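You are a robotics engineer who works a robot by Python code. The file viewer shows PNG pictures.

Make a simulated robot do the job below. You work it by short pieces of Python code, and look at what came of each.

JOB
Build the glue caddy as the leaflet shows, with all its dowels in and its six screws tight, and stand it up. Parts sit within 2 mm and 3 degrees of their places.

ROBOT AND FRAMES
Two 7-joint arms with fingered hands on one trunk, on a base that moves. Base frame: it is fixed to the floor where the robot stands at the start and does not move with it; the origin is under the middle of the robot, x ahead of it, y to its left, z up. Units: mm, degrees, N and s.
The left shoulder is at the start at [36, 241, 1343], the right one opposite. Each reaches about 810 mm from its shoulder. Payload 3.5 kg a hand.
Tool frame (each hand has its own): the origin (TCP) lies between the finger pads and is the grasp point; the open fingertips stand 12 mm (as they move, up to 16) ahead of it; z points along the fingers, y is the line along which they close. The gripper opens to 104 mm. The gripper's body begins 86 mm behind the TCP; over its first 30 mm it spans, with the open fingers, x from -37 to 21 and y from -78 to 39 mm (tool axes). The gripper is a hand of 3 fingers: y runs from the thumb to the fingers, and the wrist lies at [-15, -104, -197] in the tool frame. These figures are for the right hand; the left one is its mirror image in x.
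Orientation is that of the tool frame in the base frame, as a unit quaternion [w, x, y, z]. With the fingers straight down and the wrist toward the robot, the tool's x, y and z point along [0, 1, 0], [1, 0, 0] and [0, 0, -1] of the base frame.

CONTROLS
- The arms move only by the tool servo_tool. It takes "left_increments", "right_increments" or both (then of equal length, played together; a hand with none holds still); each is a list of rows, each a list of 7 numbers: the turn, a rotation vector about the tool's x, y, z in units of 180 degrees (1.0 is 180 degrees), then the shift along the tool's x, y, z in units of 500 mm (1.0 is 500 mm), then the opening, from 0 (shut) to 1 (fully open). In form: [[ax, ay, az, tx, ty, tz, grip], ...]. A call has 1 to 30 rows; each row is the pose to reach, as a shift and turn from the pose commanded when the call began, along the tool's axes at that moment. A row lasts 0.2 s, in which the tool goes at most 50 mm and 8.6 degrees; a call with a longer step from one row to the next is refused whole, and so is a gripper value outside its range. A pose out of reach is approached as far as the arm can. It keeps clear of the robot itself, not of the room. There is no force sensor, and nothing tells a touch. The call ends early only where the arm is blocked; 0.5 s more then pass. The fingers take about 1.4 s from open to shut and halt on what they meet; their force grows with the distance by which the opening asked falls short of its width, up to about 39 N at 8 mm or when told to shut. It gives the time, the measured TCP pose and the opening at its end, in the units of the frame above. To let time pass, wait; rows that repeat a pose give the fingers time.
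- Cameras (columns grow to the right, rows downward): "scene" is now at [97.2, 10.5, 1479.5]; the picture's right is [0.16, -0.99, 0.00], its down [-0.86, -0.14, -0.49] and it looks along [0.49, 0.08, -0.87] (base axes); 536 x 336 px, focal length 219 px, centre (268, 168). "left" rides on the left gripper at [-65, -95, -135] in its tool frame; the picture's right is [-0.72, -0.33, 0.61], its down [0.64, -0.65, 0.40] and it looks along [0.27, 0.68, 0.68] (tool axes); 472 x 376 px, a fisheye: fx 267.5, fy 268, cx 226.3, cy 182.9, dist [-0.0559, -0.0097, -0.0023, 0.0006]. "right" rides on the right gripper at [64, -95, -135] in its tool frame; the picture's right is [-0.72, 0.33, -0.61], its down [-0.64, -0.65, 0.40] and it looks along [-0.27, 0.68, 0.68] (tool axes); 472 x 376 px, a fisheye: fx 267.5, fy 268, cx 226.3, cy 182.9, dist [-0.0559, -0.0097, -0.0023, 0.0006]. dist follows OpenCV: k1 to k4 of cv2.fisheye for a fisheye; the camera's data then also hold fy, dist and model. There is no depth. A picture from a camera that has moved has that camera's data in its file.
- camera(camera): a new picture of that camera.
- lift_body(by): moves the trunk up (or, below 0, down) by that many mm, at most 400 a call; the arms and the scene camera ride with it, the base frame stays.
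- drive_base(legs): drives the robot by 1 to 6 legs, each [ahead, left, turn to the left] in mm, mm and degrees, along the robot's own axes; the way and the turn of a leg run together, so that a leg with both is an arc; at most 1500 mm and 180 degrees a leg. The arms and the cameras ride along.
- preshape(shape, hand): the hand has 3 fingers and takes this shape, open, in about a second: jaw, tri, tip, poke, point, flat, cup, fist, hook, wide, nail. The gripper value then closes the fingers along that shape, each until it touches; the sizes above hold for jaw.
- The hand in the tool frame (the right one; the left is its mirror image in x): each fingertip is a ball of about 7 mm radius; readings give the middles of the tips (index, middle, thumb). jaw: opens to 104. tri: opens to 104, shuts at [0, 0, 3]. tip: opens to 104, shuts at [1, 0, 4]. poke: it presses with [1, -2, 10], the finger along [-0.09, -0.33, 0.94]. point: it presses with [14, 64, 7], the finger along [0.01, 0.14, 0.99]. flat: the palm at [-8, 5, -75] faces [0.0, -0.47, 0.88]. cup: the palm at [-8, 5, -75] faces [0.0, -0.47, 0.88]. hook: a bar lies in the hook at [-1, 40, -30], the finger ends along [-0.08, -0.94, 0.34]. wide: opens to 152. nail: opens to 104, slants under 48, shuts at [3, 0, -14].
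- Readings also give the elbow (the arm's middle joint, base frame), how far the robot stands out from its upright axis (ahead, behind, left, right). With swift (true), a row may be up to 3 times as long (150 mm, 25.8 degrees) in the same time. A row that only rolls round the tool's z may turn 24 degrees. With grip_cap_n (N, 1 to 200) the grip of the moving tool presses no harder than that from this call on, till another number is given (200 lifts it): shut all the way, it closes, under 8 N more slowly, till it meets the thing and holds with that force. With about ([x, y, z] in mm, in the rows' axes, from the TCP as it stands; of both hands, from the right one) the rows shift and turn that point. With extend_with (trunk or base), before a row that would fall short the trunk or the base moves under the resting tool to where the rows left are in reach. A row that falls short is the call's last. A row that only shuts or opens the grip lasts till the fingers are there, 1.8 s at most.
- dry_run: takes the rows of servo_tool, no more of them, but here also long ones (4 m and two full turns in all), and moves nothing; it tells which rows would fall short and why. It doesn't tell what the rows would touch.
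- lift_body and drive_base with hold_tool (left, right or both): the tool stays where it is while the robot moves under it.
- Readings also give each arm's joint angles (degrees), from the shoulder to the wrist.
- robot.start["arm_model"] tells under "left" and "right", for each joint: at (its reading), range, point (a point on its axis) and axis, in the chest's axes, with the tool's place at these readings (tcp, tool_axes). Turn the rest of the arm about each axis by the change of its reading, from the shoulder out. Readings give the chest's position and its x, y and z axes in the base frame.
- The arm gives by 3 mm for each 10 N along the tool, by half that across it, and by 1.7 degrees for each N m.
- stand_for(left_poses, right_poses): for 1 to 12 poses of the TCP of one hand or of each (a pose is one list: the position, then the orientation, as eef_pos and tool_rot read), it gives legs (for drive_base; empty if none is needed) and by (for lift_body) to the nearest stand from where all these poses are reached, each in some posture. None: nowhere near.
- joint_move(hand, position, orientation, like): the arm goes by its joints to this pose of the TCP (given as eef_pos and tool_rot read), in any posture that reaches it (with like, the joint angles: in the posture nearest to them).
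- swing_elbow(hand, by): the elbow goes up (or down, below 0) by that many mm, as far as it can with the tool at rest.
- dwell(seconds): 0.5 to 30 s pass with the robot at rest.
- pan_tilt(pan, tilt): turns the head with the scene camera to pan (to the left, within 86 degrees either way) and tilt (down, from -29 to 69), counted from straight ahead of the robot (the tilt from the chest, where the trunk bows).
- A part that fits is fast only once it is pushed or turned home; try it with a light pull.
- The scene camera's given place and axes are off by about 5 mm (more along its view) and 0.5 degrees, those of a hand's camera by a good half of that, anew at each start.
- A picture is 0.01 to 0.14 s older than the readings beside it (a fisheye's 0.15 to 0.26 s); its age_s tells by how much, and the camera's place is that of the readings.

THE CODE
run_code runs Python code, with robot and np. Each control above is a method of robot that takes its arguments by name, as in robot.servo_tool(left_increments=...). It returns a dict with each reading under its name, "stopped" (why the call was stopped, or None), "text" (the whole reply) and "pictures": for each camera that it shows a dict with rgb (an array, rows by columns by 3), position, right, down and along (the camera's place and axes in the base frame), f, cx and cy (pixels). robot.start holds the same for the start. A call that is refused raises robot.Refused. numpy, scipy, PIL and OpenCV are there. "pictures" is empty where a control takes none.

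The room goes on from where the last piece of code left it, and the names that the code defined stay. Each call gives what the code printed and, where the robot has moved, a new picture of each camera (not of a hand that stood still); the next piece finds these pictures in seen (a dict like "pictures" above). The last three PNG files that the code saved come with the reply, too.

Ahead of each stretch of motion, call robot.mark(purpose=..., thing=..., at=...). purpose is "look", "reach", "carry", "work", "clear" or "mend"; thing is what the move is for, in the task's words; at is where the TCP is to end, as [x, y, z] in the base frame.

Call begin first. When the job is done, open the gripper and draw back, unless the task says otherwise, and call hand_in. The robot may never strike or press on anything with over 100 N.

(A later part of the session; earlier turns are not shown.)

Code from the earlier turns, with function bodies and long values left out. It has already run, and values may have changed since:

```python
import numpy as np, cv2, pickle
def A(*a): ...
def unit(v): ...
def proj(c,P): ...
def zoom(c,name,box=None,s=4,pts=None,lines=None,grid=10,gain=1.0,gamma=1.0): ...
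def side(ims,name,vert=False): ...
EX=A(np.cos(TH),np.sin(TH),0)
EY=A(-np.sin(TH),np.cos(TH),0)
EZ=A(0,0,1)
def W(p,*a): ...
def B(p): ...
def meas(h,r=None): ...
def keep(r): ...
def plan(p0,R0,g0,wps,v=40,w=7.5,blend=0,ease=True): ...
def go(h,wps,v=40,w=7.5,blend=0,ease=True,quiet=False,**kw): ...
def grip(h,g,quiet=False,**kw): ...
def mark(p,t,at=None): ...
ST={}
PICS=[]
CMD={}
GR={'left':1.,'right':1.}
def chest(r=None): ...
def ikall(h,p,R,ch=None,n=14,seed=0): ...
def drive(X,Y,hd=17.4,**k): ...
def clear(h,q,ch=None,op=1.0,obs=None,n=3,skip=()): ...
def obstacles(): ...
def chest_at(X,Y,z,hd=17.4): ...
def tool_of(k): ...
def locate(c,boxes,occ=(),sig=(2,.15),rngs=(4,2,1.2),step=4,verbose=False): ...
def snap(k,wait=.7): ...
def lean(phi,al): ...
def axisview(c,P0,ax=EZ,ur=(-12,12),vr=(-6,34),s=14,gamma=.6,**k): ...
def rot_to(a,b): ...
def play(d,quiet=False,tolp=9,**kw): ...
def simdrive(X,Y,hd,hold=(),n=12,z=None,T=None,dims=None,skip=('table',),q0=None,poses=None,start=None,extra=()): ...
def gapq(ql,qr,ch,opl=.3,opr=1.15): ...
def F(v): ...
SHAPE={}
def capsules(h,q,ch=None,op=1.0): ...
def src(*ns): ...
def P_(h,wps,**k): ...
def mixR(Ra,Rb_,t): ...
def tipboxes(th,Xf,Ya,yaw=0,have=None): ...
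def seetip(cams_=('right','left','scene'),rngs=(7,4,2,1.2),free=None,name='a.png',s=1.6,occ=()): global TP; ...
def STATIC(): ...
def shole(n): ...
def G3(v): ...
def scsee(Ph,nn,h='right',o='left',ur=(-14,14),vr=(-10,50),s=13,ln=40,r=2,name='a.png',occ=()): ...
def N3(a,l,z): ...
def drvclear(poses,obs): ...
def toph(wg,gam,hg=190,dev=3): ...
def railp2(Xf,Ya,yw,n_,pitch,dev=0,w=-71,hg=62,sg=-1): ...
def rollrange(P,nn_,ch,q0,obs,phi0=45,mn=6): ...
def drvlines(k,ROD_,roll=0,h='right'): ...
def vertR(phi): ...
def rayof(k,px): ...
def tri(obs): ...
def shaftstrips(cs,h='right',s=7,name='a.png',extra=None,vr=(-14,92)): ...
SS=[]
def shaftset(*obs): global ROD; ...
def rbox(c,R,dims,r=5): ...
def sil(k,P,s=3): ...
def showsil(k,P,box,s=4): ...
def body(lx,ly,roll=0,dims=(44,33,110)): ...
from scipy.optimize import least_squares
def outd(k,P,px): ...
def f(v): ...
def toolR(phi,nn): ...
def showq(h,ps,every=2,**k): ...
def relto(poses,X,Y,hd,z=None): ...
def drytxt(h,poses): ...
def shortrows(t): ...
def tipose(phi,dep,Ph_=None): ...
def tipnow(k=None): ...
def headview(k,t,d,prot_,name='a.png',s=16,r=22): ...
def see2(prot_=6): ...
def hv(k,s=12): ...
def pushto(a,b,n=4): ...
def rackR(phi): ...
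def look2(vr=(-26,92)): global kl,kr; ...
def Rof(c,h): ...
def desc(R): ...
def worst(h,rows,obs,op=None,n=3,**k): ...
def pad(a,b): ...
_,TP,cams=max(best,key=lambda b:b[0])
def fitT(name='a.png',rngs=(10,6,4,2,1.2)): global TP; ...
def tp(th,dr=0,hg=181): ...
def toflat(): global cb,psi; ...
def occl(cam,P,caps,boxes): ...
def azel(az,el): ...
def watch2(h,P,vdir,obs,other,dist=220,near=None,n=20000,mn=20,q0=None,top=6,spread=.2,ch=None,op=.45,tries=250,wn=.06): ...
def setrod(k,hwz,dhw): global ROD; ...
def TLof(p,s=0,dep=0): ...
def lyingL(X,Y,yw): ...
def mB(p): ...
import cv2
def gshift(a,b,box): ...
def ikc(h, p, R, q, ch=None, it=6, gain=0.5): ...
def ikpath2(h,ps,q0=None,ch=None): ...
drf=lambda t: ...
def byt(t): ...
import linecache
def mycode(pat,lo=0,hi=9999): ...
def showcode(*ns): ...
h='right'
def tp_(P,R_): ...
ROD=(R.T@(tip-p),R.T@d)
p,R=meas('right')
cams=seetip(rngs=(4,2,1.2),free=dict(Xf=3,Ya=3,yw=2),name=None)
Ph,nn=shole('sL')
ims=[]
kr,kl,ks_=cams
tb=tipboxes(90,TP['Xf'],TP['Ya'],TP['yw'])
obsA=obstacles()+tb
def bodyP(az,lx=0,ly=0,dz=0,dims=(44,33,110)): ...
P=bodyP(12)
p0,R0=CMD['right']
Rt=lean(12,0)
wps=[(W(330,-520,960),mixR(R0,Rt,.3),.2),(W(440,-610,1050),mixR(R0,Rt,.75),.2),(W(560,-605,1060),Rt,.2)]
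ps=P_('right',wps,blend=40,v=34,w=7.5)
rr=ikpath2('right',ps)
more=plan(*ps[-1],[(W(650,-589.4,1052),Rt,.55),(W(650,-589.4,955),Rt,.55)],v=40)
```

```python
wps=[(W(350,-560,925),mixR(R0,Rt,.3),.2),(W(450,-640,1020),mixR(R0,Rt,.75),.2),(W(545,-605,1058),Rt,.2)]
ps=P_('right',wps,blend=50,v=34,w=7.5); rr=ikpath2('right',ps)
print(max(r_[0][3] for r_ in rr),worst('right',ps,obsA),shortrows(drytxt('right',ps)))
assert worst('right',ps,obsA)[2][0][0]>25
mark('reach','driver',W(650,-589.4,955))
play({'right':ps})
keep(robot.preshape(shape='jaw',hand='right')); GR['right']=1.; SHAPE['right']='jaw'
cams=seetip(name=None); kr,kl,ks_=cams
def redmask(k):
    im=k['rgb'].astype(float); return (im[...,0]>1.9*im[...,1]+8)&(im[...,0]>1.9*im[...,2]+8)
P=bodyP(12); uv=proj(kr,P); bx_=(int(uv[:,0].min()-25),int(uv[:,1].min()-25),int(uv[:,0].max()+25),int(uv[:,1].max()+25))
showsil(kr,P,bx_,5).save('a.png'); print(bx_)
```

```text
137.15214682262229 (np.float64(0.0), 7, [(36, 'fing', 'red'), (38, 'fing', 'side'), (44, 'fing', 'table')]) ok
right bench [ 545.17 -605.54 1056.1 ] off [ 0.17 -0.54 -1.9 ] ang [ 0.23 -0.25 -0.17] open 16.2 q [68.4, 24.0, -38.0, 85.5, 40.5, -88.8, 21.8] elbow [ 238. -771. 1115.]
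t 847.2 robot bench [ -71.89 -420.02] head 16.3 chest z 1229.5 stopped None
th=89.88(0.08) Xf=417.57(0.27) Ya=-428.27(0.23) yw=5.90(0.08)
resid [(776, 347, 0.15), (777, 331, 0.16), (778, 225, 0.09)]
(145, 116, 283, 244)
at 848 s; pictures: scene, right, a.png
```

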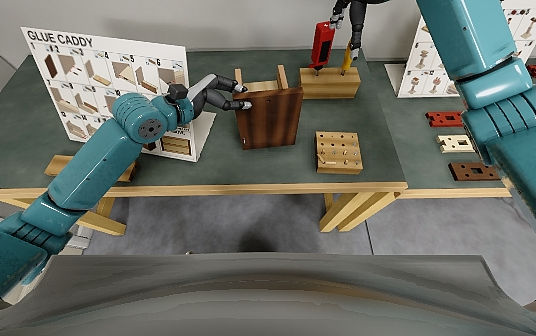

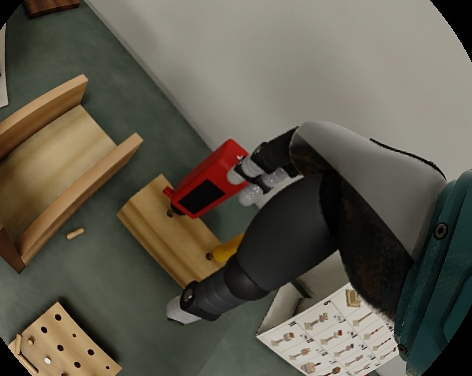

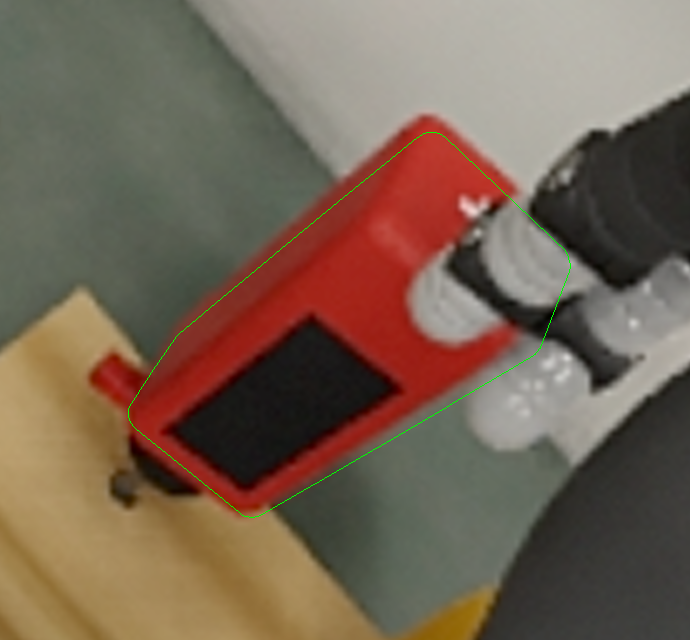

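```python
def redfit(cs,x0=(12,0,0,0),fixd=False,name='a.png',P0f=None):
    P=bodyP(*x0); data=[]
    for k_ in cs:
        im=cv2.resize(k_['rgb'],None,fx=4,fy=4,interpolation=cv2.INTER_CUBIC).astype(float); rd=(im[...,0]-np.maximum(im[...,1],im[...,2]))/(im.sum(2)/3+10)
        m=(rd>.42).astype(np.uint8); cs_,_=cv2.findContours(m,cv2.RETR_EXTERNAL,cv2.CHAIN_APPROX_NONE)
        c=proj(k_,P.mean(0)); cn=min([c_ for c_ in cs_ if len(c_)>100],key=lambda c_:np.linalg.norm(c_[:,0].mean(0)/4-c))
        px=(cn[::6,0]+.5)/4-.5; data.append((k_,px))
    v=A(list(x0)+[44,33,110],dtype=float)
    for thr in (5,3,2,1.2):
        sel=[(k_,px[np.abs(outd(k_,bodyP(*v[:4],dims=v[4:]),px))<thr*(1 if k_['name']!='scene' else .6)]) for k_,px in data]
        f=lambda v:np.r_[np.concatenate([outd(k_,bodyP(*v[:4],dims=v[4:]),px)*(1 if k_['name']=='right' else .7) for k_,px in sel]),(v[4]-44)/.7,(v[5]-33)/.7,(v[6]-110)/1,v[3]/1]
        v=least_squares(f,v,loss='soft_l1',f_scale=.5).x
    print('az,leanX,leanY,dz,dims',v.round(1),[len(px) for _,px in sel]); P=bodyP(*v[:4],dims=v[4:]); ims=[]
    for k_ in cs:
        uv=proj(k_,P); b_=(max(0,int(uv[:,0].min()-8)),max(0,int(uv[:,1].min()-8)),int(uv[:,0].max()+8),int(uv[:,1].max()+8)); ims.append(showsil(k_,P,b_,int(520/(b_[3]-b_[1]))))
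    side(ims,name); return v
v=redfit([kr,kl,ks_],(12,0,1,0))
```

```text
Traceback (most recent call last):
  File "code468", line 17, in <module>
    v=redfit([kr,kl,ks_],(12,0,1,0))
  File "code468", line 8, in redfit
    v=A(list(x0)+[44,33,110],dtype=float)
TypeError: A() got an unexpected keyword argument 'dtype'
at 848 s; pictures: none, as the robot has not moved
```

```python
exec(''.join(linecache.cache['code468'][2]).replace("A(list(x0)+[44,33,110],dtype=float)","np.array(list(x0)+[44,33,110],float)"))
```

```text
az,leanX,leanY,dz,dims [ 17.    0.7   0.7  -3.2  42.4  38.3 114.3] [107, 92, 66]
at 848 s; pictures: a.png
```

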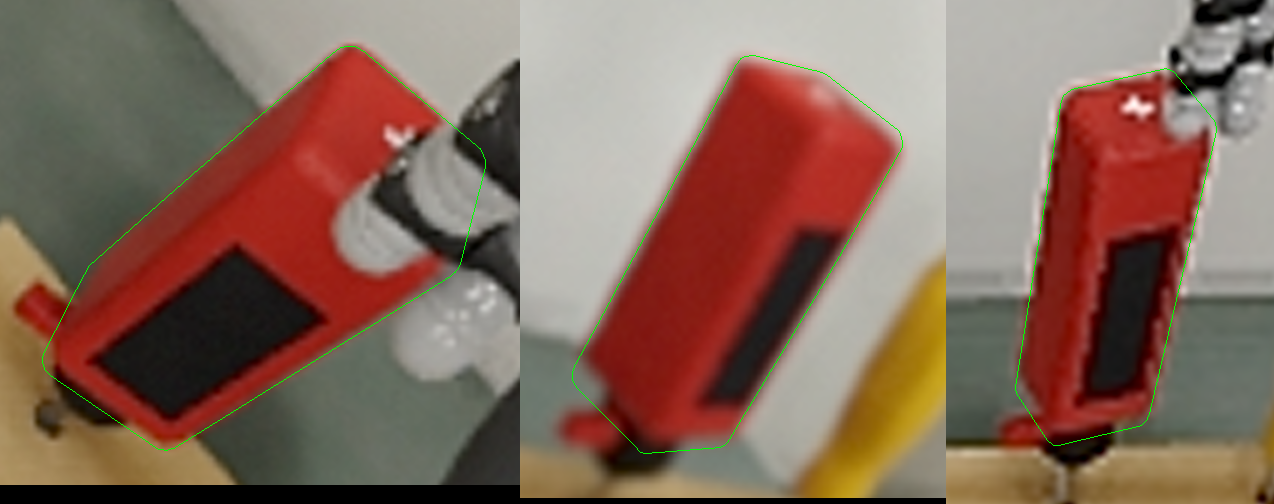

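```python
Rt=lean(16,0); VO=tool_of(kr)[0]-meas('right')[0]; print(B(VO))
pg=W(651.7,-587.8,958)+Rt[:,0]*1.5-VO
wps=[(pg+EZ*92,Rt,.62),(pg+EZ*22,Rt,.58)]
ps=P_('right',wps,blend=14,v=26); print(worst('right',ps,[o_ for o_ in obsA if o_.name!='red']),shortrows(drytxt('right',ps)),[B(p_[0]).round().tolist() for p_ in ps])
mark('reach','driver',pg)
play({'right':ps},grip_cap_n=8)
kr=locate(snap('right'),STATIC(),sig=(2.5,.3),rngs=(7,4,2,1.2)); kl=locate(snap('left'),STATIC(),sig=(2.5,.3),rngs=(7,4,2,1.2))
side([zoom(kr,None,(60,100,380,376),2.5,gamma=.7),zoom(kl,None,(250,70,370,190),5,gamma=.7)],'a.png'); print(ST['r']['right_fingertips'],B(tool_of(kr)[0]))
```

```text
[-0.74  0.55 -0.13]
(np.float64(0.1), 26, [(51, 'thumb', 'yellow'), (54, 'palm', 'yellow'), (68, 'fing', 'yellow')]) ok [[557.0, -603.0, 1057.0], [581.0, -599.0, 1055.0], [605.0, -595.0, 1054.0], [629.0, -591.0, 1052.0], [648.0, -588.0, 1046.0], [652.0, -587.0, 1025.0], [652.0, -587.0, 1001.0], [652.0, -587.0, 986.0], [652.0, -587.0, 980.0]]
right bench [ 651.5  -587.93  979.8 ] off [-0.53 -1.02 -0.33] ang [ 0.16 -0.33 -0.37] open 60.4 q [80.6, 4.6, -38.8, 28.6, 41.1, -59.3, -3.8] elbow [ 276. -673. 1166.]
t 850.4 robot bench [ -71.8  -420.05] head 16.3 chest z 1229.5 stopped None
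[[6.3, 36.6, 3.4], [-10.7, 37.7, 3.5], [-0.1, -37.7, 2.7]] [ 652.56 -587.25  979.45]
at 850 s; pictures: scene, right, a.png
```

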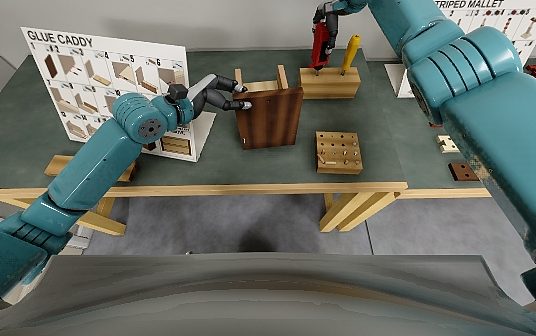

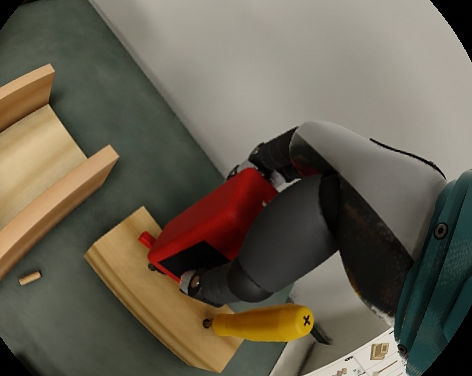

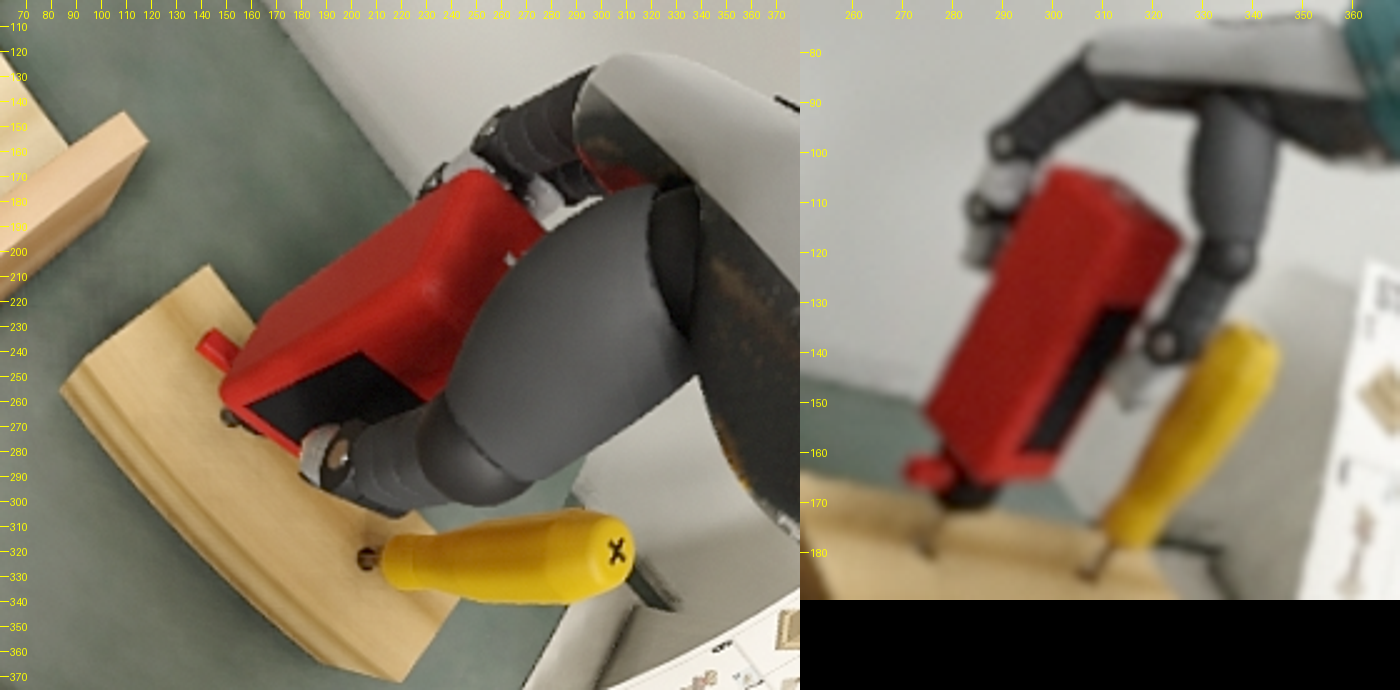

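```python
go('right',[(pg,Rt,.46)],v=10,quiet=True)
grip('right',0,grip_cap_n=8,quiet=True); print(ST['r']['right_opening'],ST['r']['right_fingertips'],B(meas('right')[0]))
play({'right':[(pg-EZ*2.5,Rt,0),(pg-EZ*5,Rt,0)]})
kr=locate(snap('right'),STATIC(),sig=(2.5,.3),rngs=(7,4,2,1.2)); kl=locate(snap('left'),STATIC(),sig=(2.5,.3),rngs=(7,4,2,1.2))
side([zoom(kr,None,(60,100,380,376),2.5,gamma=.7),zoom(kl,None,(250,70,370,190),5,gamma=.7)],'a.png'); print(ST['r']['right_fingertips'],B(tool_of(kr)[0]))
for c_ in PICS:
    if c_['name']=='right' and 560<c_['t']<640 and 'right_opening' in c_ and abs(B(c_['right_eef_pos'])[0]-650)<8: print(c_['t'],B(c_['right_eef_pos']).round(1),c_['right_opening'],c_['right_fingertips'])
```

```text
39.7 [[5.9, 25.8, 4.0], [-10.5, 26.6, 3.9], [0.1, -26.2, 2.6]] [ 652.   -589.34  956.7 ]
right bench [ 652.18 -588.77  954.1 ] off [ 0.15 -1.86  0.97] ang [ 0.32 -0.65 -0.53] open 39.3 q [79.2, 3.7, -38.4, 25.2, 41.1, -55.3, -5.7] elbow [ 275. -667. 1159.]
t 853.7 robot bench [ -71.8  -420.05] head 16.3 chest z 1229.4 stopped None
[[5.9, 25.8, 4.0], [-11.7, 25.9, 3.2], [0.1, -26.2, 2.6]] [ 653.01 -588.14  955.24]
582.0 [ 648.7 -587.4  986.1] 57.0 [[5.7, 35.6, 3.8], [-11.0, 35.0, 4.5], [-0.2, -38.0, 3.4]]
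583.4 [ 648.5 -588.5  956.9] 44.6 [[5.4, 28.5, 4.2], [-11.1, 29.0, 3.5], [-0.4, -30.9, 2.7]]
584.7 [ 647.6 -586.7  957. ] 38.2 [[7.1, 24.7, 3.6], [-10.7, 27.1, 4.6], [-0.4, -27.6, 2.7]]
589.3 [ 649.4 -586.5  955. ] 34.3 [[4.5, 24.1, 3.8], [-10.2, 25.9, 3.9], [0.7, -26.5, 3.1]]
591.0 [ 649.  -586.2 1047.5] 33.7 [[4.5, 24.1, 3.8], [-10.2, 25.9, 3.9], [-0.1, -25.7, 2.8]]
at 855 s; pictures: scene, right, a.png
```

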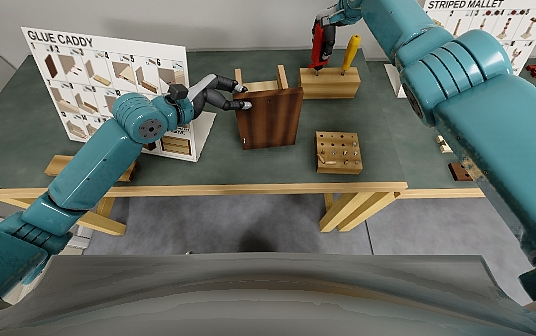

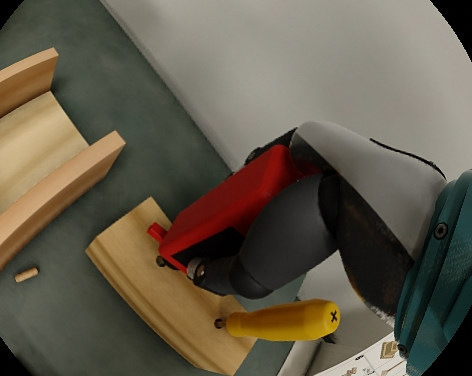

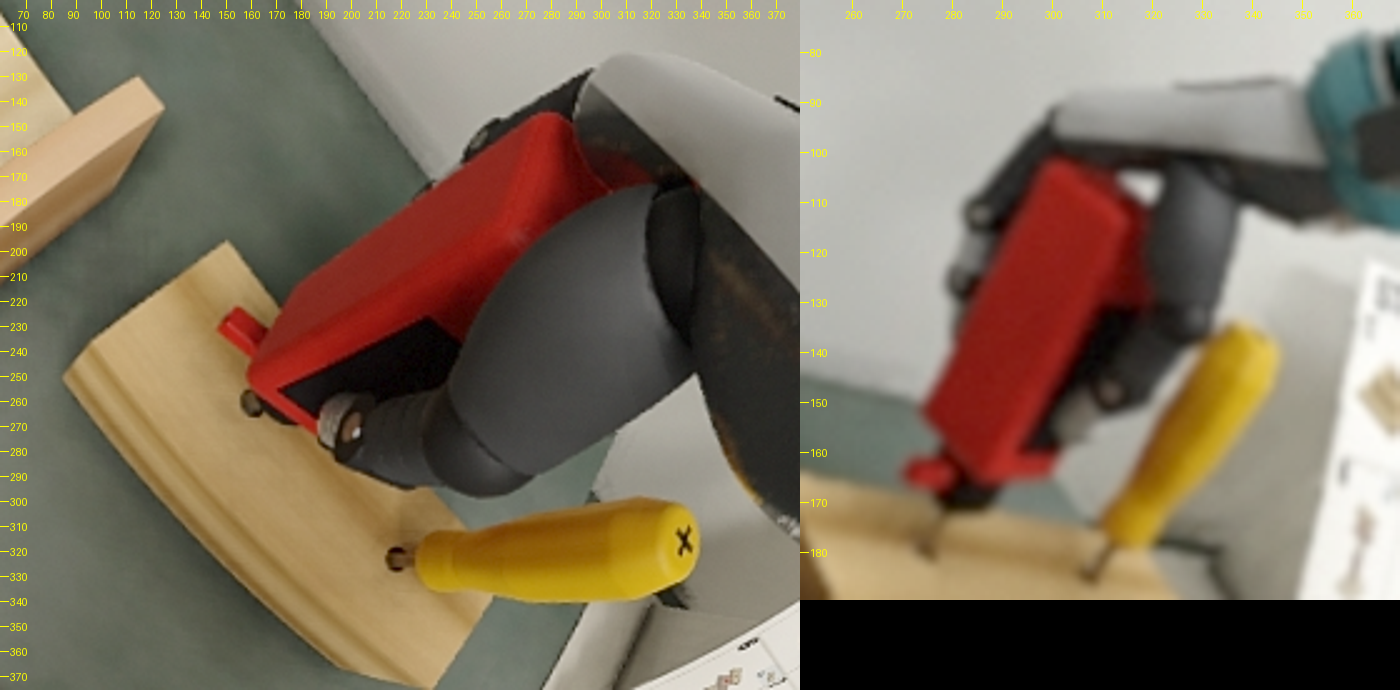

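```python
play({'right':[(pg-EZ*7,Rt,0)]*2+[(pg-EZ*6,Rt,0)]*3},grip_cap_n=28); print(ST['r']['right_fingertips'])
pm=meas('right')[0]
mark('carry','driver',pg+EZ*86)
pu=pg+EZ*86+(pm-pg)*A(1,1,0)*.5
go('right',[(pu,Rt,0)],v=22); print(ST['r']['right_fingertips'])
ROD=(A([-1.5,-1,149.]),A([0,0,-1.]))
t,d=look2()
```

```text
right bench [ 651.68 -589.35  954.6 ] off [-0.34 -2.44  2.47] ang [-0.09 -0.4  -0.37] open 34.9 q [80.3, 2.6, -38.4, 22.4, 41.2, -54.7, -6.7] elbow [ 276. -663. 1164.]
t 858.2 robot bench [ -71.89 -420.02] head 16.3 chest z 1229.3 stopped None
[[4.8, 24.6, 3.2], [-10.8, 24.7, 3.2], [1.2, -26.5, 2.7]]
right bench [ 653.16 -590.65 1042.1 ] off [ 1.31 -2.52 -2.03] ang [-0.16 -0.16 -0.37] open 33.6 q [85.7, 5.1, -37.4, 31.0, 40.4, -66.9, -2.8] elbow [ 279. -675. 1194.]
t 860.1 robot bench [ -71.89 -420.02] head 16.3 chest z 1228.6 stopped None
[[5.1, 24.9, 3.8], [-10.5, 25.8, 3.1], [1.2, -26.5, 2.7]]
[ 651.46 -591.15  891.92] [  0.01   0.32 100.  ]
at 860 s; pictures: scene, right, a.png
```

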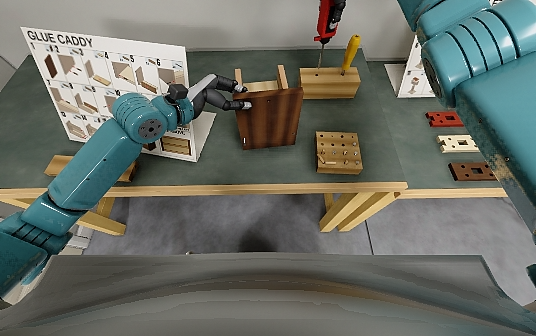

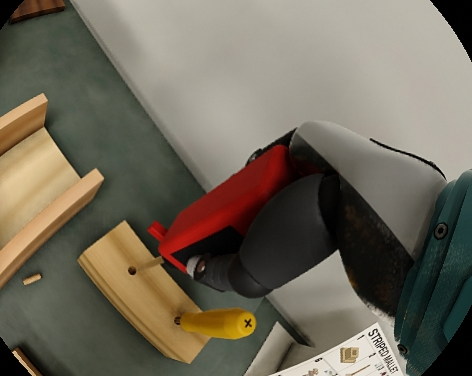

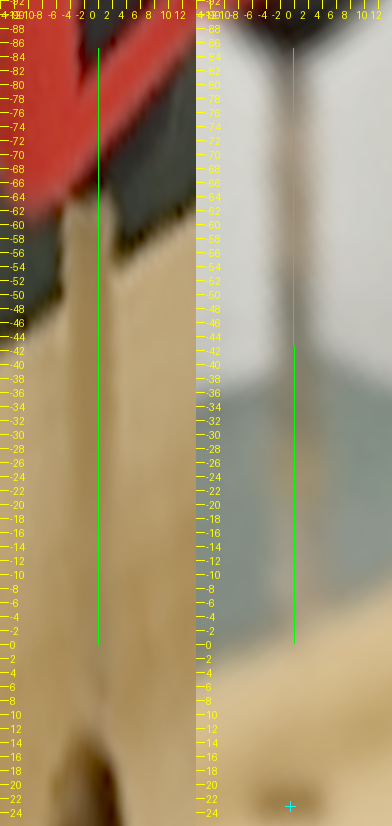

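```python
shaftset((-1.0,-1.4,None),(0,0,1))
Ph,nn=shole('sL'); tb=tipboxes(90,TP['Xf'],TP['Ya'],TP['yw']); obsA=[o_ for o_ in obstacles() if o_.name!='red']+tb
pE,RE=toph(57,65,hg=108,dev=3)
seq=[tipose(45,d_) for d_ in (-45,-20,0,30)]+[tipose(20,0),tipose(70,0)]
for (SX,SY,SH,SZ) in [(-104,-335,-6.3,1273),(-104,-335,-6.3,1229),(-110,-380,0,1229),(-120,-400,5,1229),(-125,-420,10,1229),(-140,-420,16,1229)]:
    ch=chest_at(SX,SY,SZ,SH)
    rl=ikall('left',pE,RE,ch,n=6); rR=ikall('right',*seq[2][:2],ch,n=6)
    print((SX,SY,SH,SZ),'R',shortrows(drytxt('right',relto([CMD['right']+(0,)]*0+seq,SX,SY,SH,SZ))),'L',shortrows(drytxt('left',relto([(pE,RE,0)],SX,SY,SH,SZ))),[(round(m),q.round().tolist()) for m,q in rl[:1]+rR[:1]])
```

```text
ROD [  0.6  -2.3 146.7] [ 0.01 -0.01 -1.  ]
(-104, -335, -6.3, 1273) R ok L ok [(33, [-3.0, 10.0, 3.0, 105.0, 50.0, -37.0, 33.0]), (37, [12.0, 14.0, -68.0, 99.0, -11.0, -26.0, -103.0])]
(-104, -335, -6.3, 1229) R ok L ok [(29, [-2.0, 6.0, 8.0, 115.0, 44.0, -47.0, 37.0]), (34, [16.0, 16.0, -71.0, 110.0, -10.0, -36.0, -101.0])]
(-110, -380, 0, 1229) R ('1 ', "the arm would meet the robot's body") L ok [(29, [3.0, 6.0, 8.0, 110.0, 51.0, -51.0, 30.0]), (33, [10.0, 10.0, -67.0, 108.0, -19.0, -38.0, -100.0])]
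(-120, -400, 5, 1229) R ('1 ', "the arm would meet the robot's body") L ok [(28, [9.0, 5.0, 6.0, 105.0, 53.0, -54.0, 26.0]), (31, [7.0, 8.0, -63.0, 107.0, -23.0, -39.0, -100.0])]
(-125, -420, 10, 1229) R ('1 ', "the arm would meet the robot's body") L ok [(27, [13.0, 4.0, 4.0, 99.0, 55.0, -56.0, 23.0]), (28, [3.0, 5.0, -59.0, 106.0, -27.0, -40.0, -99.0])]
(-140, -420, 16, 1229) R ok L ok [(34, [66.0, 43.0, -94.0, 89.0, 130.0, 7.0, 14.0]), (29, [1.0, 6.0, -53.0, 108.0, -28.0, -39.0, -99.0])]
at 860 s; pictures: scene
```

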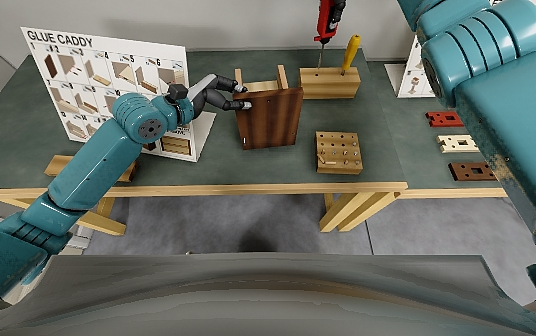

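```python
pL,RL=CMD['left']; pLm=meas('left')[0]
mark('clear','caddy side',pL-RL[:,2]*55)
play({'left':[(pL+EZ*3,RL,0),(pL+EZ*5,RL,0)]},quiet=True)
grip('left',.42,quiet=True)
go('left',[(pL+EZ*5-RL[:,2]*62,RL,.42)],v=22,quiet=True)
print(simdrive(-142,-425,16.3,skip=('table','red'),extra=tb))
mark('carry','driver',Ph)
drive(-142,-425,16.3)
cams=seetip(name=None); Ph,nn=shole('sL'); kr,kl,ks_=cams
```

```text
left (25, 'fing', 'leaf', 0.0) part (999,) ik 0 margin 999 end [ 349. -329. 1023.]
right (75, 'thumb', 'yellow', 0.0) part (999,) ik 0 margin 999 end [ 582. -594. 1042.]
25
left bench [ 350.57 -329.62 1021.5 ] off [0. 0. 0.] ang [0. 0. 0.] open 44.0 q [27.2, 45.0, -28.9, 120.2, 54.9, -42.0, 72.3] elbow [  30.   18. 1026.]
right bench [ 583.81 -594.91 1042.1 ] off [0. 0. 0.] ang [0. 0. 0.] open 32.8 q [85.7, 5.1, -37.4, 30.9, 40.4, -66.8, -2.8] elbow [ 215. -681. 1194.]
t 864.7 robot bench [-138.06 -425.17] head 16.2 chest z 1229.2 stopped None
th=89.84(0.10) Xf=417.30(0.32) Ya=-428.93(0.31) yw=6.02(0.10)
resid [(785, 357, 0.17), (786, 213, 0.18), (787, 205, 0.1)]
at 865 s; pictures: scene, right, left
```

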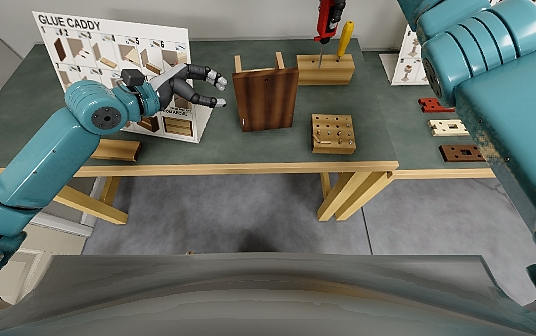

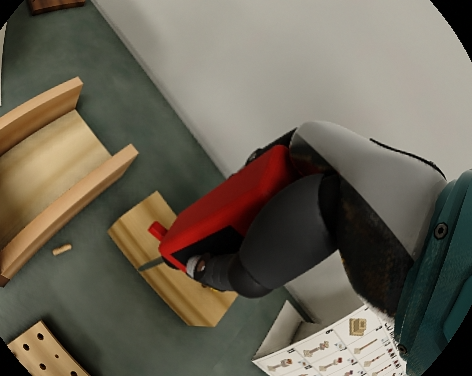

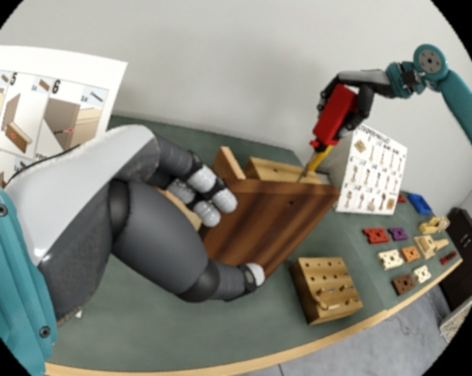

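```python
tb=tipboxes(90,TP['Xf'],TP['Ya'],TP['yw']); obsA=[o_ for o_ in obstacles() if o_.name!='red']+tb
VOR=tool_of(kr)[0]-meas('right')[0]; VOL=tool_of(kl)[0]-meas('left')[0]; print(B(VOR),B(VOL))
pR,RR=CMD['right']; pL,RL=CMD['left']
pE,RE=toph(57,65,hg=108,dev=3); pE=pE-VOL
psL=plan(pL,RL,.42,[(pE-RE[:,2]*58,RE,.4),(pE,RE,.4)],blend=18,v=20,w=5)
print(worst('left',psL,obsA,n=4),shortrows(drytxt('left',psL)),len(psL))
Re=toolR(45,nn); pe=Ph-nn*34-Re@ROD[0]-VOR
for wa,fa in [((380,-590,1012),.5),((350,-570,1005),.55)]:
    wR=[(W(*wa),mixR(RR,Re,fa),0),(pe-nn*8+W(0,-45,40)-W(0,0,0),Re,0),(pe,Re,0)]
    psR=plan(pR,RR,0,wR,blend=30,v=32,w=6.5); rr=ikpath2('right',psR)
    print(len(psR),drvclear(psR,obsA),worst('right',psR,obsA,op=.35),shortrows(drytxt('right',psR[:30])),rr[-1][0].round(),max(r_[0][3] for r_ in rr))
rl=ikpath2('left',psL); print(gapq(rl[-1][0],rr[-1][0],chest(),.2,.35))
caps=capsules('left',rl[-1][0]) if False else None
```

```text
[ 2.26  0.13 -2.59] [ 2.33 -1.01  0.41]
(np.float64(0.0), 26, [(1, 'thumb', 'side'), (10, 'fing', 'leaf'), (12, 'fing', 'side'), (15, 'palm', 'leaf')]) ok 11
26 [(4, 'side'), (33, 'table'), (38, 'railR'), (41, 'rack')] (np.float64(0.1), 10, [(26, 'fing', 'side'), (74, 'palm', 'side'), (79, 'thumb', 'side')]) ('22, 23, 24, 25, 26 ', "the arm would meet the robot's body") [ 13.  15. -73. 112. -37. -52. -74.] 133.78496665906337
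26 [(10, 'side'), (33, 'table'), (41, 'rack'), (42, 'railR')] (np.float64(0.1), 8, [(17, 'fing', 'side'), (68, 'palm', 'side'), (68, 'thumb', 'side')]) ('21, 22, 23, 24, 25, 26 ', "the arm would meet the robot's body") [ 13.  15. -73. 112. -37. -52. -74.] 135.50348458405492
[(168, 'wrist', 'fing'), (169, 'palm', 'thumb'), (170, 'palm', 'fing')]
at 865 s; pictures: scene
```

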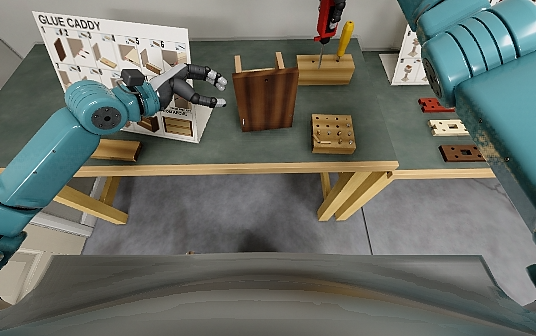

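```python
def pathR(phi,dep=-30,wa=(370,-610,1012),fa=.5):
    Re=toolR(phi,nn); pe=Ph+nn*dep-Re@ROD[0]-VOR
    wR=[(W(*wa),mixR(RR,Re,fa),0),(W(250,-545,945),mixR(RR,Re,.9),0),(pe-nn*3+W(0,-30,25)-W(0,0,0),Re,0),(pe,Re,0)]
    return plan(pR,RR,0,wR,blend=30,v=40,w=8)
print(drytxt('right',pathR(45))[:900])
for phi in (20,45,65,85):
    ps=pathR(phi); out=[]
    for st in [None,(-138,-425,16.2,1273),(-160,-430,16.2,1229),(-138,-380,8,1229),(-120,-335,-5,1229)]:
        pp_=ps if st is None else relto(ps,*st); out.append(shortrows(drytxt('right',pp_[2:][:30])))
    print(phi,len(ps),drvclear(ps,obsA)[:2],out)
```

```text
every row is in reach
20 25 [(28, 'side'), (33, 'table')] [('18, 19, 20, 21, 22, 23 ', "the arm would meet the robot's body"), 'ok', ('20, 21 ', "the arm would meet the robot's body"), ('20, 21, 22, 23 ', "the arm would meet the robot's body"), ('1, 21, 22, 23 ', 'the arm is stretched')]
45 23 [(28, 'side'), (33, 'table')] ['ok', 'ok', 'ok', 'ok', 'ok']
65 22 [(28, 'side'), (33, 'table')] ['ok', 'ok', 'ok', 'ok', 'ok']
85 20 [(28, 'side'), (33, 'table')] ['ok', 'ok', 'ok', 'ok', 'ok']
at 865 s; pictures: scene
```

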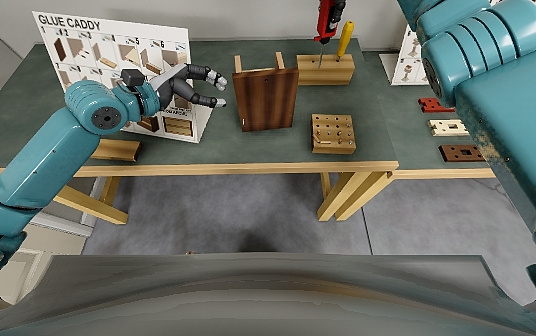

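```python
psR=pathR(68,-32)
psL=plan(pL,RL,.42,[(pE-RE[:,2]*46-nn*14+EZ*12,RE,.4),(pE-RE[:,2]*40,RE,.38),(pE,RE,.38)],blend=8,v=16,w=5)
print(worst('left',psL,obsA,n=4),shortrows(drytxt('left',psL)),len(psL),shortrows(drytxt('right',psR)),drvclear(psR,obsA),worst('right',psR,obsA,op=.35))
a_,b_=pad(psL,psR)
mark('carry','driver',psR[-1][0])
play({'left':a_,'right':b_}); print(ST['r']['right_fingertips'])
cams=fitT(name='b.png',rngs=(5,3,2,1.2)); kr,kl,ks_=cams; Ph,nn=shole('sL')
t,d=shaftstrips([kr,kl],vr=(-40,92),extra=[Ph,Ph-nn*19.5]); print(G3(t-Ph),G3(-d*100))
```

```text
(np.float64(0.1), 25, [(0, 'thumb', 'side'), (11, 'fing', 'side'), (15, 'fing', 'leaf'), (16, 'palm', 'leaf')]) ok 12 ok [(30, 'side'), (33, 'table'), (42, 'rack'), (48, 'railL')] (np.float64(0.1), 4, [(50, 'fing', 'side'), (87, 'fing', 'yellow'), (88, 'palm', 'side')])
left bench [ 419.91 -368.53  908.2 ] off [ 2.09 -0.96 -0.96] ang [ 0.27 -0.11  0.1 ] open 40.5 q [32.9, 31.0, -40.7, 88.7, 69.2, -25.2, 43.6] elbow [ 63. -50. 996.]
right bench [ 231.57 -374.28  860.4 ] off [ 2.09 -1.08 -1.34] ang [-0.08  0.22 -0.24] open 33.0 q [20.1, 21.9, -80.8, 108.8, -53.1, -41.2, -32.2] elbow [ -15. -753.  947.]
t 869.6 robot bench [-138.41 -425.27] head 16.2 chest z 1229.4 stopped None
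[[6.3, 24.8, 4.3], [-10.9, 24.7, 3.2], [0.6, -26.0, 3.3]]
0.86 {'th': 89.9, 'Xf': 417.0, 'Ya': -428.2, 'yw': 6.1}
TCP h,w,n [109.9   60.43   9.1 ] tips [[113.0, 53.6, 35.5], [98.1, 59.9, 36.2], [108.7, 58.5, -19.3]] y axis [-0.02 -0.05  1.  ]
[-31.08  -0.95   2.41] [100.    -0.82  -0.17]
at 870 s; pictures: scene, right, left, b.png, a.png
```

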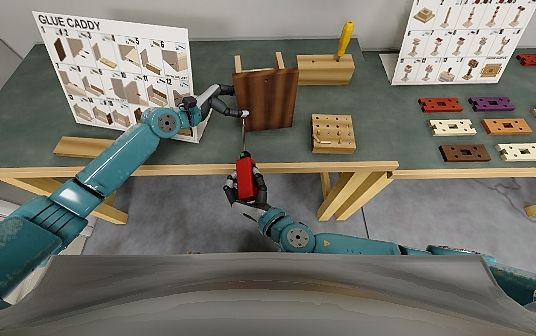

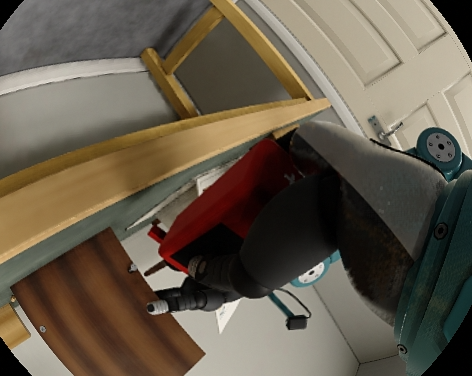

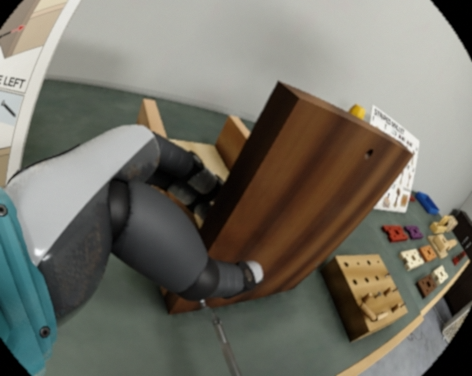

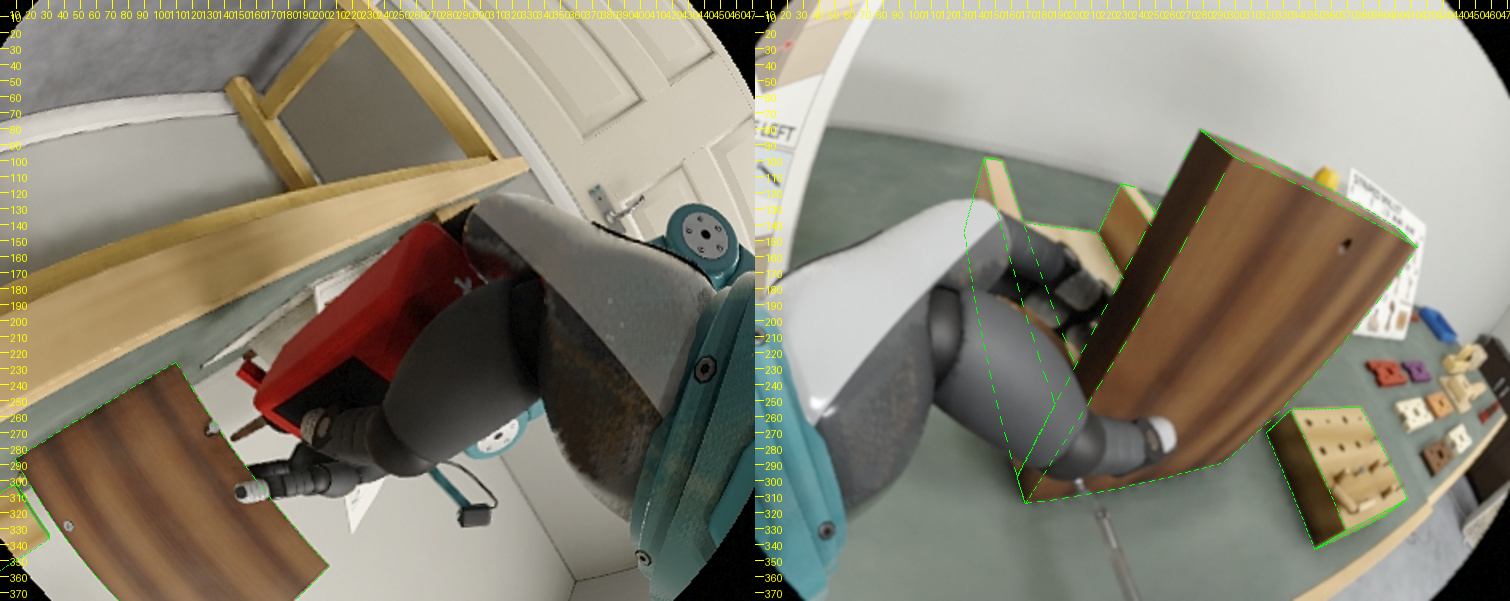

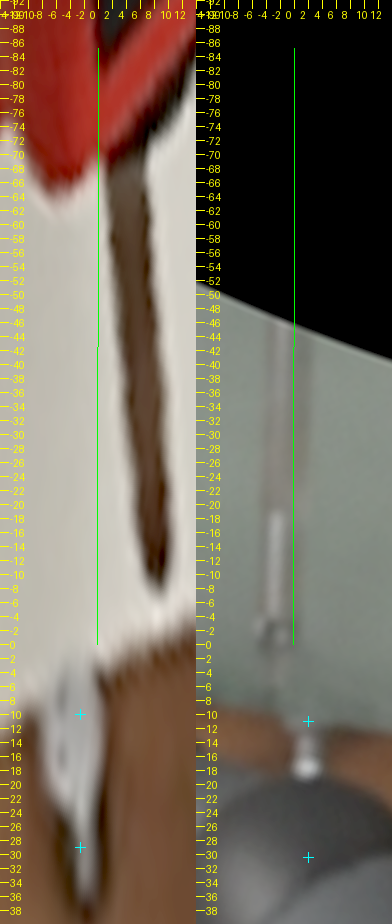

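```python
mark('reach','caddy side',pE)
grip('left',0,grip_cap_n=200,quiet=True)
pc,Rc=CMD['right']; play({'right':[(pc,Rc,0)]*3},grip_cap_n=33,quiet=True)
print(ST['r']['left_fingertips'],ST['r']['right_fingertips'],ST['r']['right_opening'])
cams=fitT(name=None,rngs=(5,3,2,1.2)); kr,kl,ks_=cams; Ph,nn=shole('sL')
t,d=shaftstrips([kr,kl],vr=(-40,80),extra=[Ph,Ph-nn*19.5],s=9); print(G3(t-Ph),G3(-d*100),[ (G3(u),G3(c_['position']-t)) for c_,u in SS[:2]])
```

```text
[[-6.4, 13.3, 4.3], [10.9, 13.7, 3.3], [0.2, -13.3, 1.7]] [[4.5, 24.4, 2.7], [-12.3, 25.8, 4.1], [-0.4, -24.1, 2.8]] 32.6
0.86 {'th': 89.9, 'Xf': 417.0, 'Ya': -428.4, 'yw': 6.1}
TCP h,w,n [109.84  60.33   9.42] tips [[113.6, 53.1, 22.5], [98.3, 61.3, 23.0], [109.2, 59.5, -4.0]] y axis [-0.02 -0.05  1.  ]
[-30.95  -0.26   1.17] [100.    -0.65  -0.42] [(array([ 0.  , -0.21,  0.98]), array([-282.92, -103.21,  -21.16])), (array([ 0.  ,  0.89, -0.45]), array([-47.62,  85.5 , 168.86]))]
at 873 s; pictures: scene, left, a.png
```

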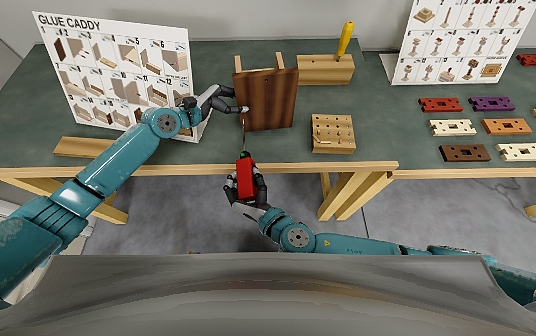

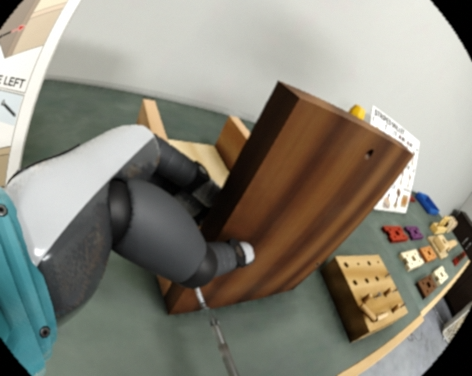

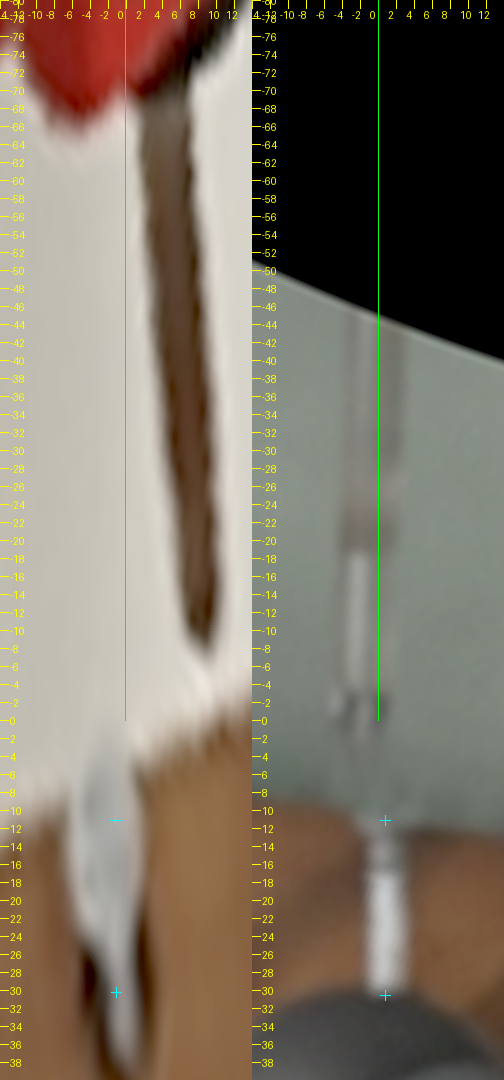

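```python
t,d=shaftset((8.7,2.9,7),(-1.9,.8,-4.5)); print(G3(t-Ph),G3(-d*100))
p,R=tool_of(kr)
pc,Rc=CMD['right']; Q=rot_to(-d,nn); Rn=Q@Rc
pn=pc+((Ph+N3(-23.5,-1.0,-1.2))-Q@(t-p))-p+(meas('right')[0]-pc)*.5
rowsR=plan(pc,Rc,0,[(pn,Rn,0)],v=5,w=2); print(G3(pn-pc),shortrows(drytxt('right',rowsR+[(pn+nn*30,Rn,0)])))
pl,Rl=CMD['left']
mark('work','screw',pn)
play({'right':rowsR})
cams=fitT(name=None,rngs=(3,2,1.2)); kr,kl,ks_=cams; Ph,nn=shole('sL')
t,d=shaftstrips([kr,kl],vr=(-30,50),extra=[Ph,Ph-nn*19.5],s=12); print(G3(t-Ph),G3(-d*100))
```

```text
ROD [ -8.7  -3.7 148.9] [ 0.07  0.03 -1.  ]
[-28.6    1.88  10.29] [99.77 -1.27  6.59]
[ 5.24 -5.54 -2.28] ok
right bench [ 234.48 -379.38  859.1 ] off [-0.8  -1.24 -0.36] ang [-0.03  0.05  0.21] open 32.6 q [22.8, 23.7, -81.2, 111.3, -44.4, -41.6, -35.4] elbow [  -3. -762.  953.]
t 873.4 robot bench [-138.41 -425.27] head 16.2 chest z 1229.4 stopped None
0.79 {'th': 89.9, 'Xf': 417.1, 'Ya': -428.7, 'yw': 6.1}
TCP h,w,n [109.86  60.46   9.37] tips [[113.6, 53.2, 22.4], [98.4, 61.5, 22.9], [109.2, 59.6, -4.0]] y axis [-0.02 -0.05  1.  ]
[-26.71  -0.31   0.56] [100.     0.56   0.63]
at 873 s; pictures: scene, right, a.png
```

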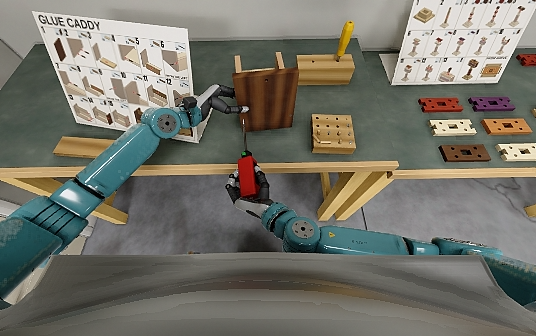

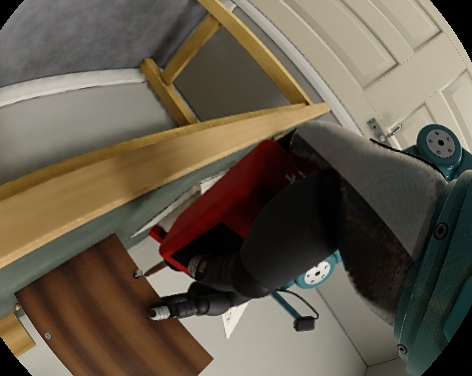

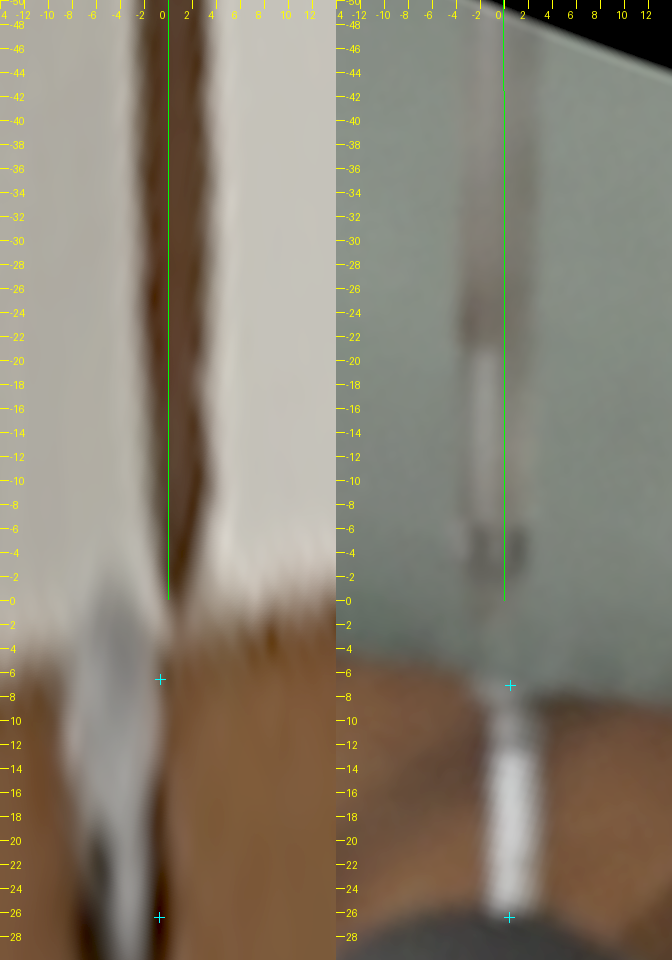

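```python
pc,Rc=CMD['right']
go('right',[(pc+N3(4.5,-1.7,-5.8),Rc,0)],v=4,quiet=True)
kr=snap('right'); kl=locate(snap('left'),STATIC(),sig=(2.5,.3),rngs=(7,4,2,1.2)); kr=locate(kr,STATIC(),sig=(2.5,.3),rngs=(7,4,2,1.2))
t,d=shaftstrips([kr,kl],vr=(-30,40),extra=[Ph,Ph-nn*19.5],s=13); print(G3(t-Ph),G3(-d*100))
```

```text
[-21.11  -1.79  -4.05] [99.99  0.96  0.63]
at 874 s; pictures: scene, right, a.png
```

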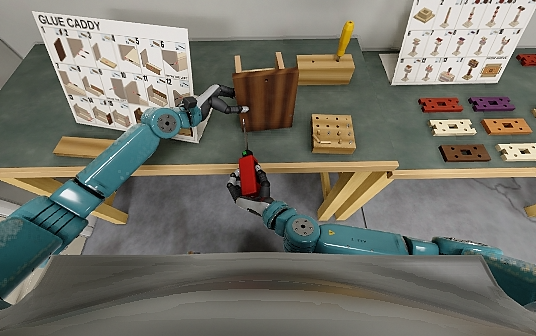

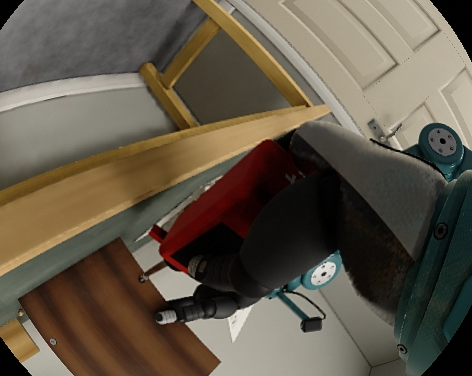

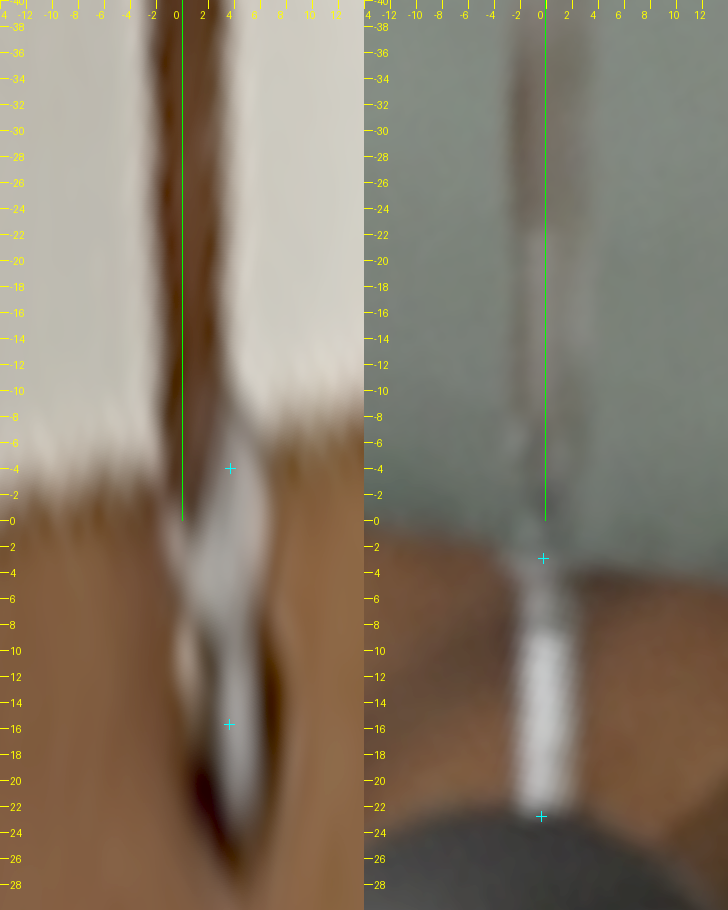

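```python
pc,Rc=CMD['right']
go('right',[(pc+N3(1,.7,2.7),Rc,0)],v=4,quiet=True)
kr=snap('right'); kl=locate(snap('left'),STATIC(),sig=(2.5,.3),rngs=(7,4,2,1.2)); kr=locate(kr,STATIC(),sig=(2.5,.3),rngs=(7,4,2,1.2))
t,d=shaftstrips([kr,kl],vr=(-30,30),extra=[Ph,Ph-nn*19.5],s=15); print(G3(t-Ph),G3(-d*100),G3(meas('right')[0]-CMD['right'][0]))
```

```text
[-19.55  -1.18  -4.6 ] [99.99  0.93  0.4 ] [ 0.36 -0.59 -1.26]
at 875 s; pictures: scene, a.png
```

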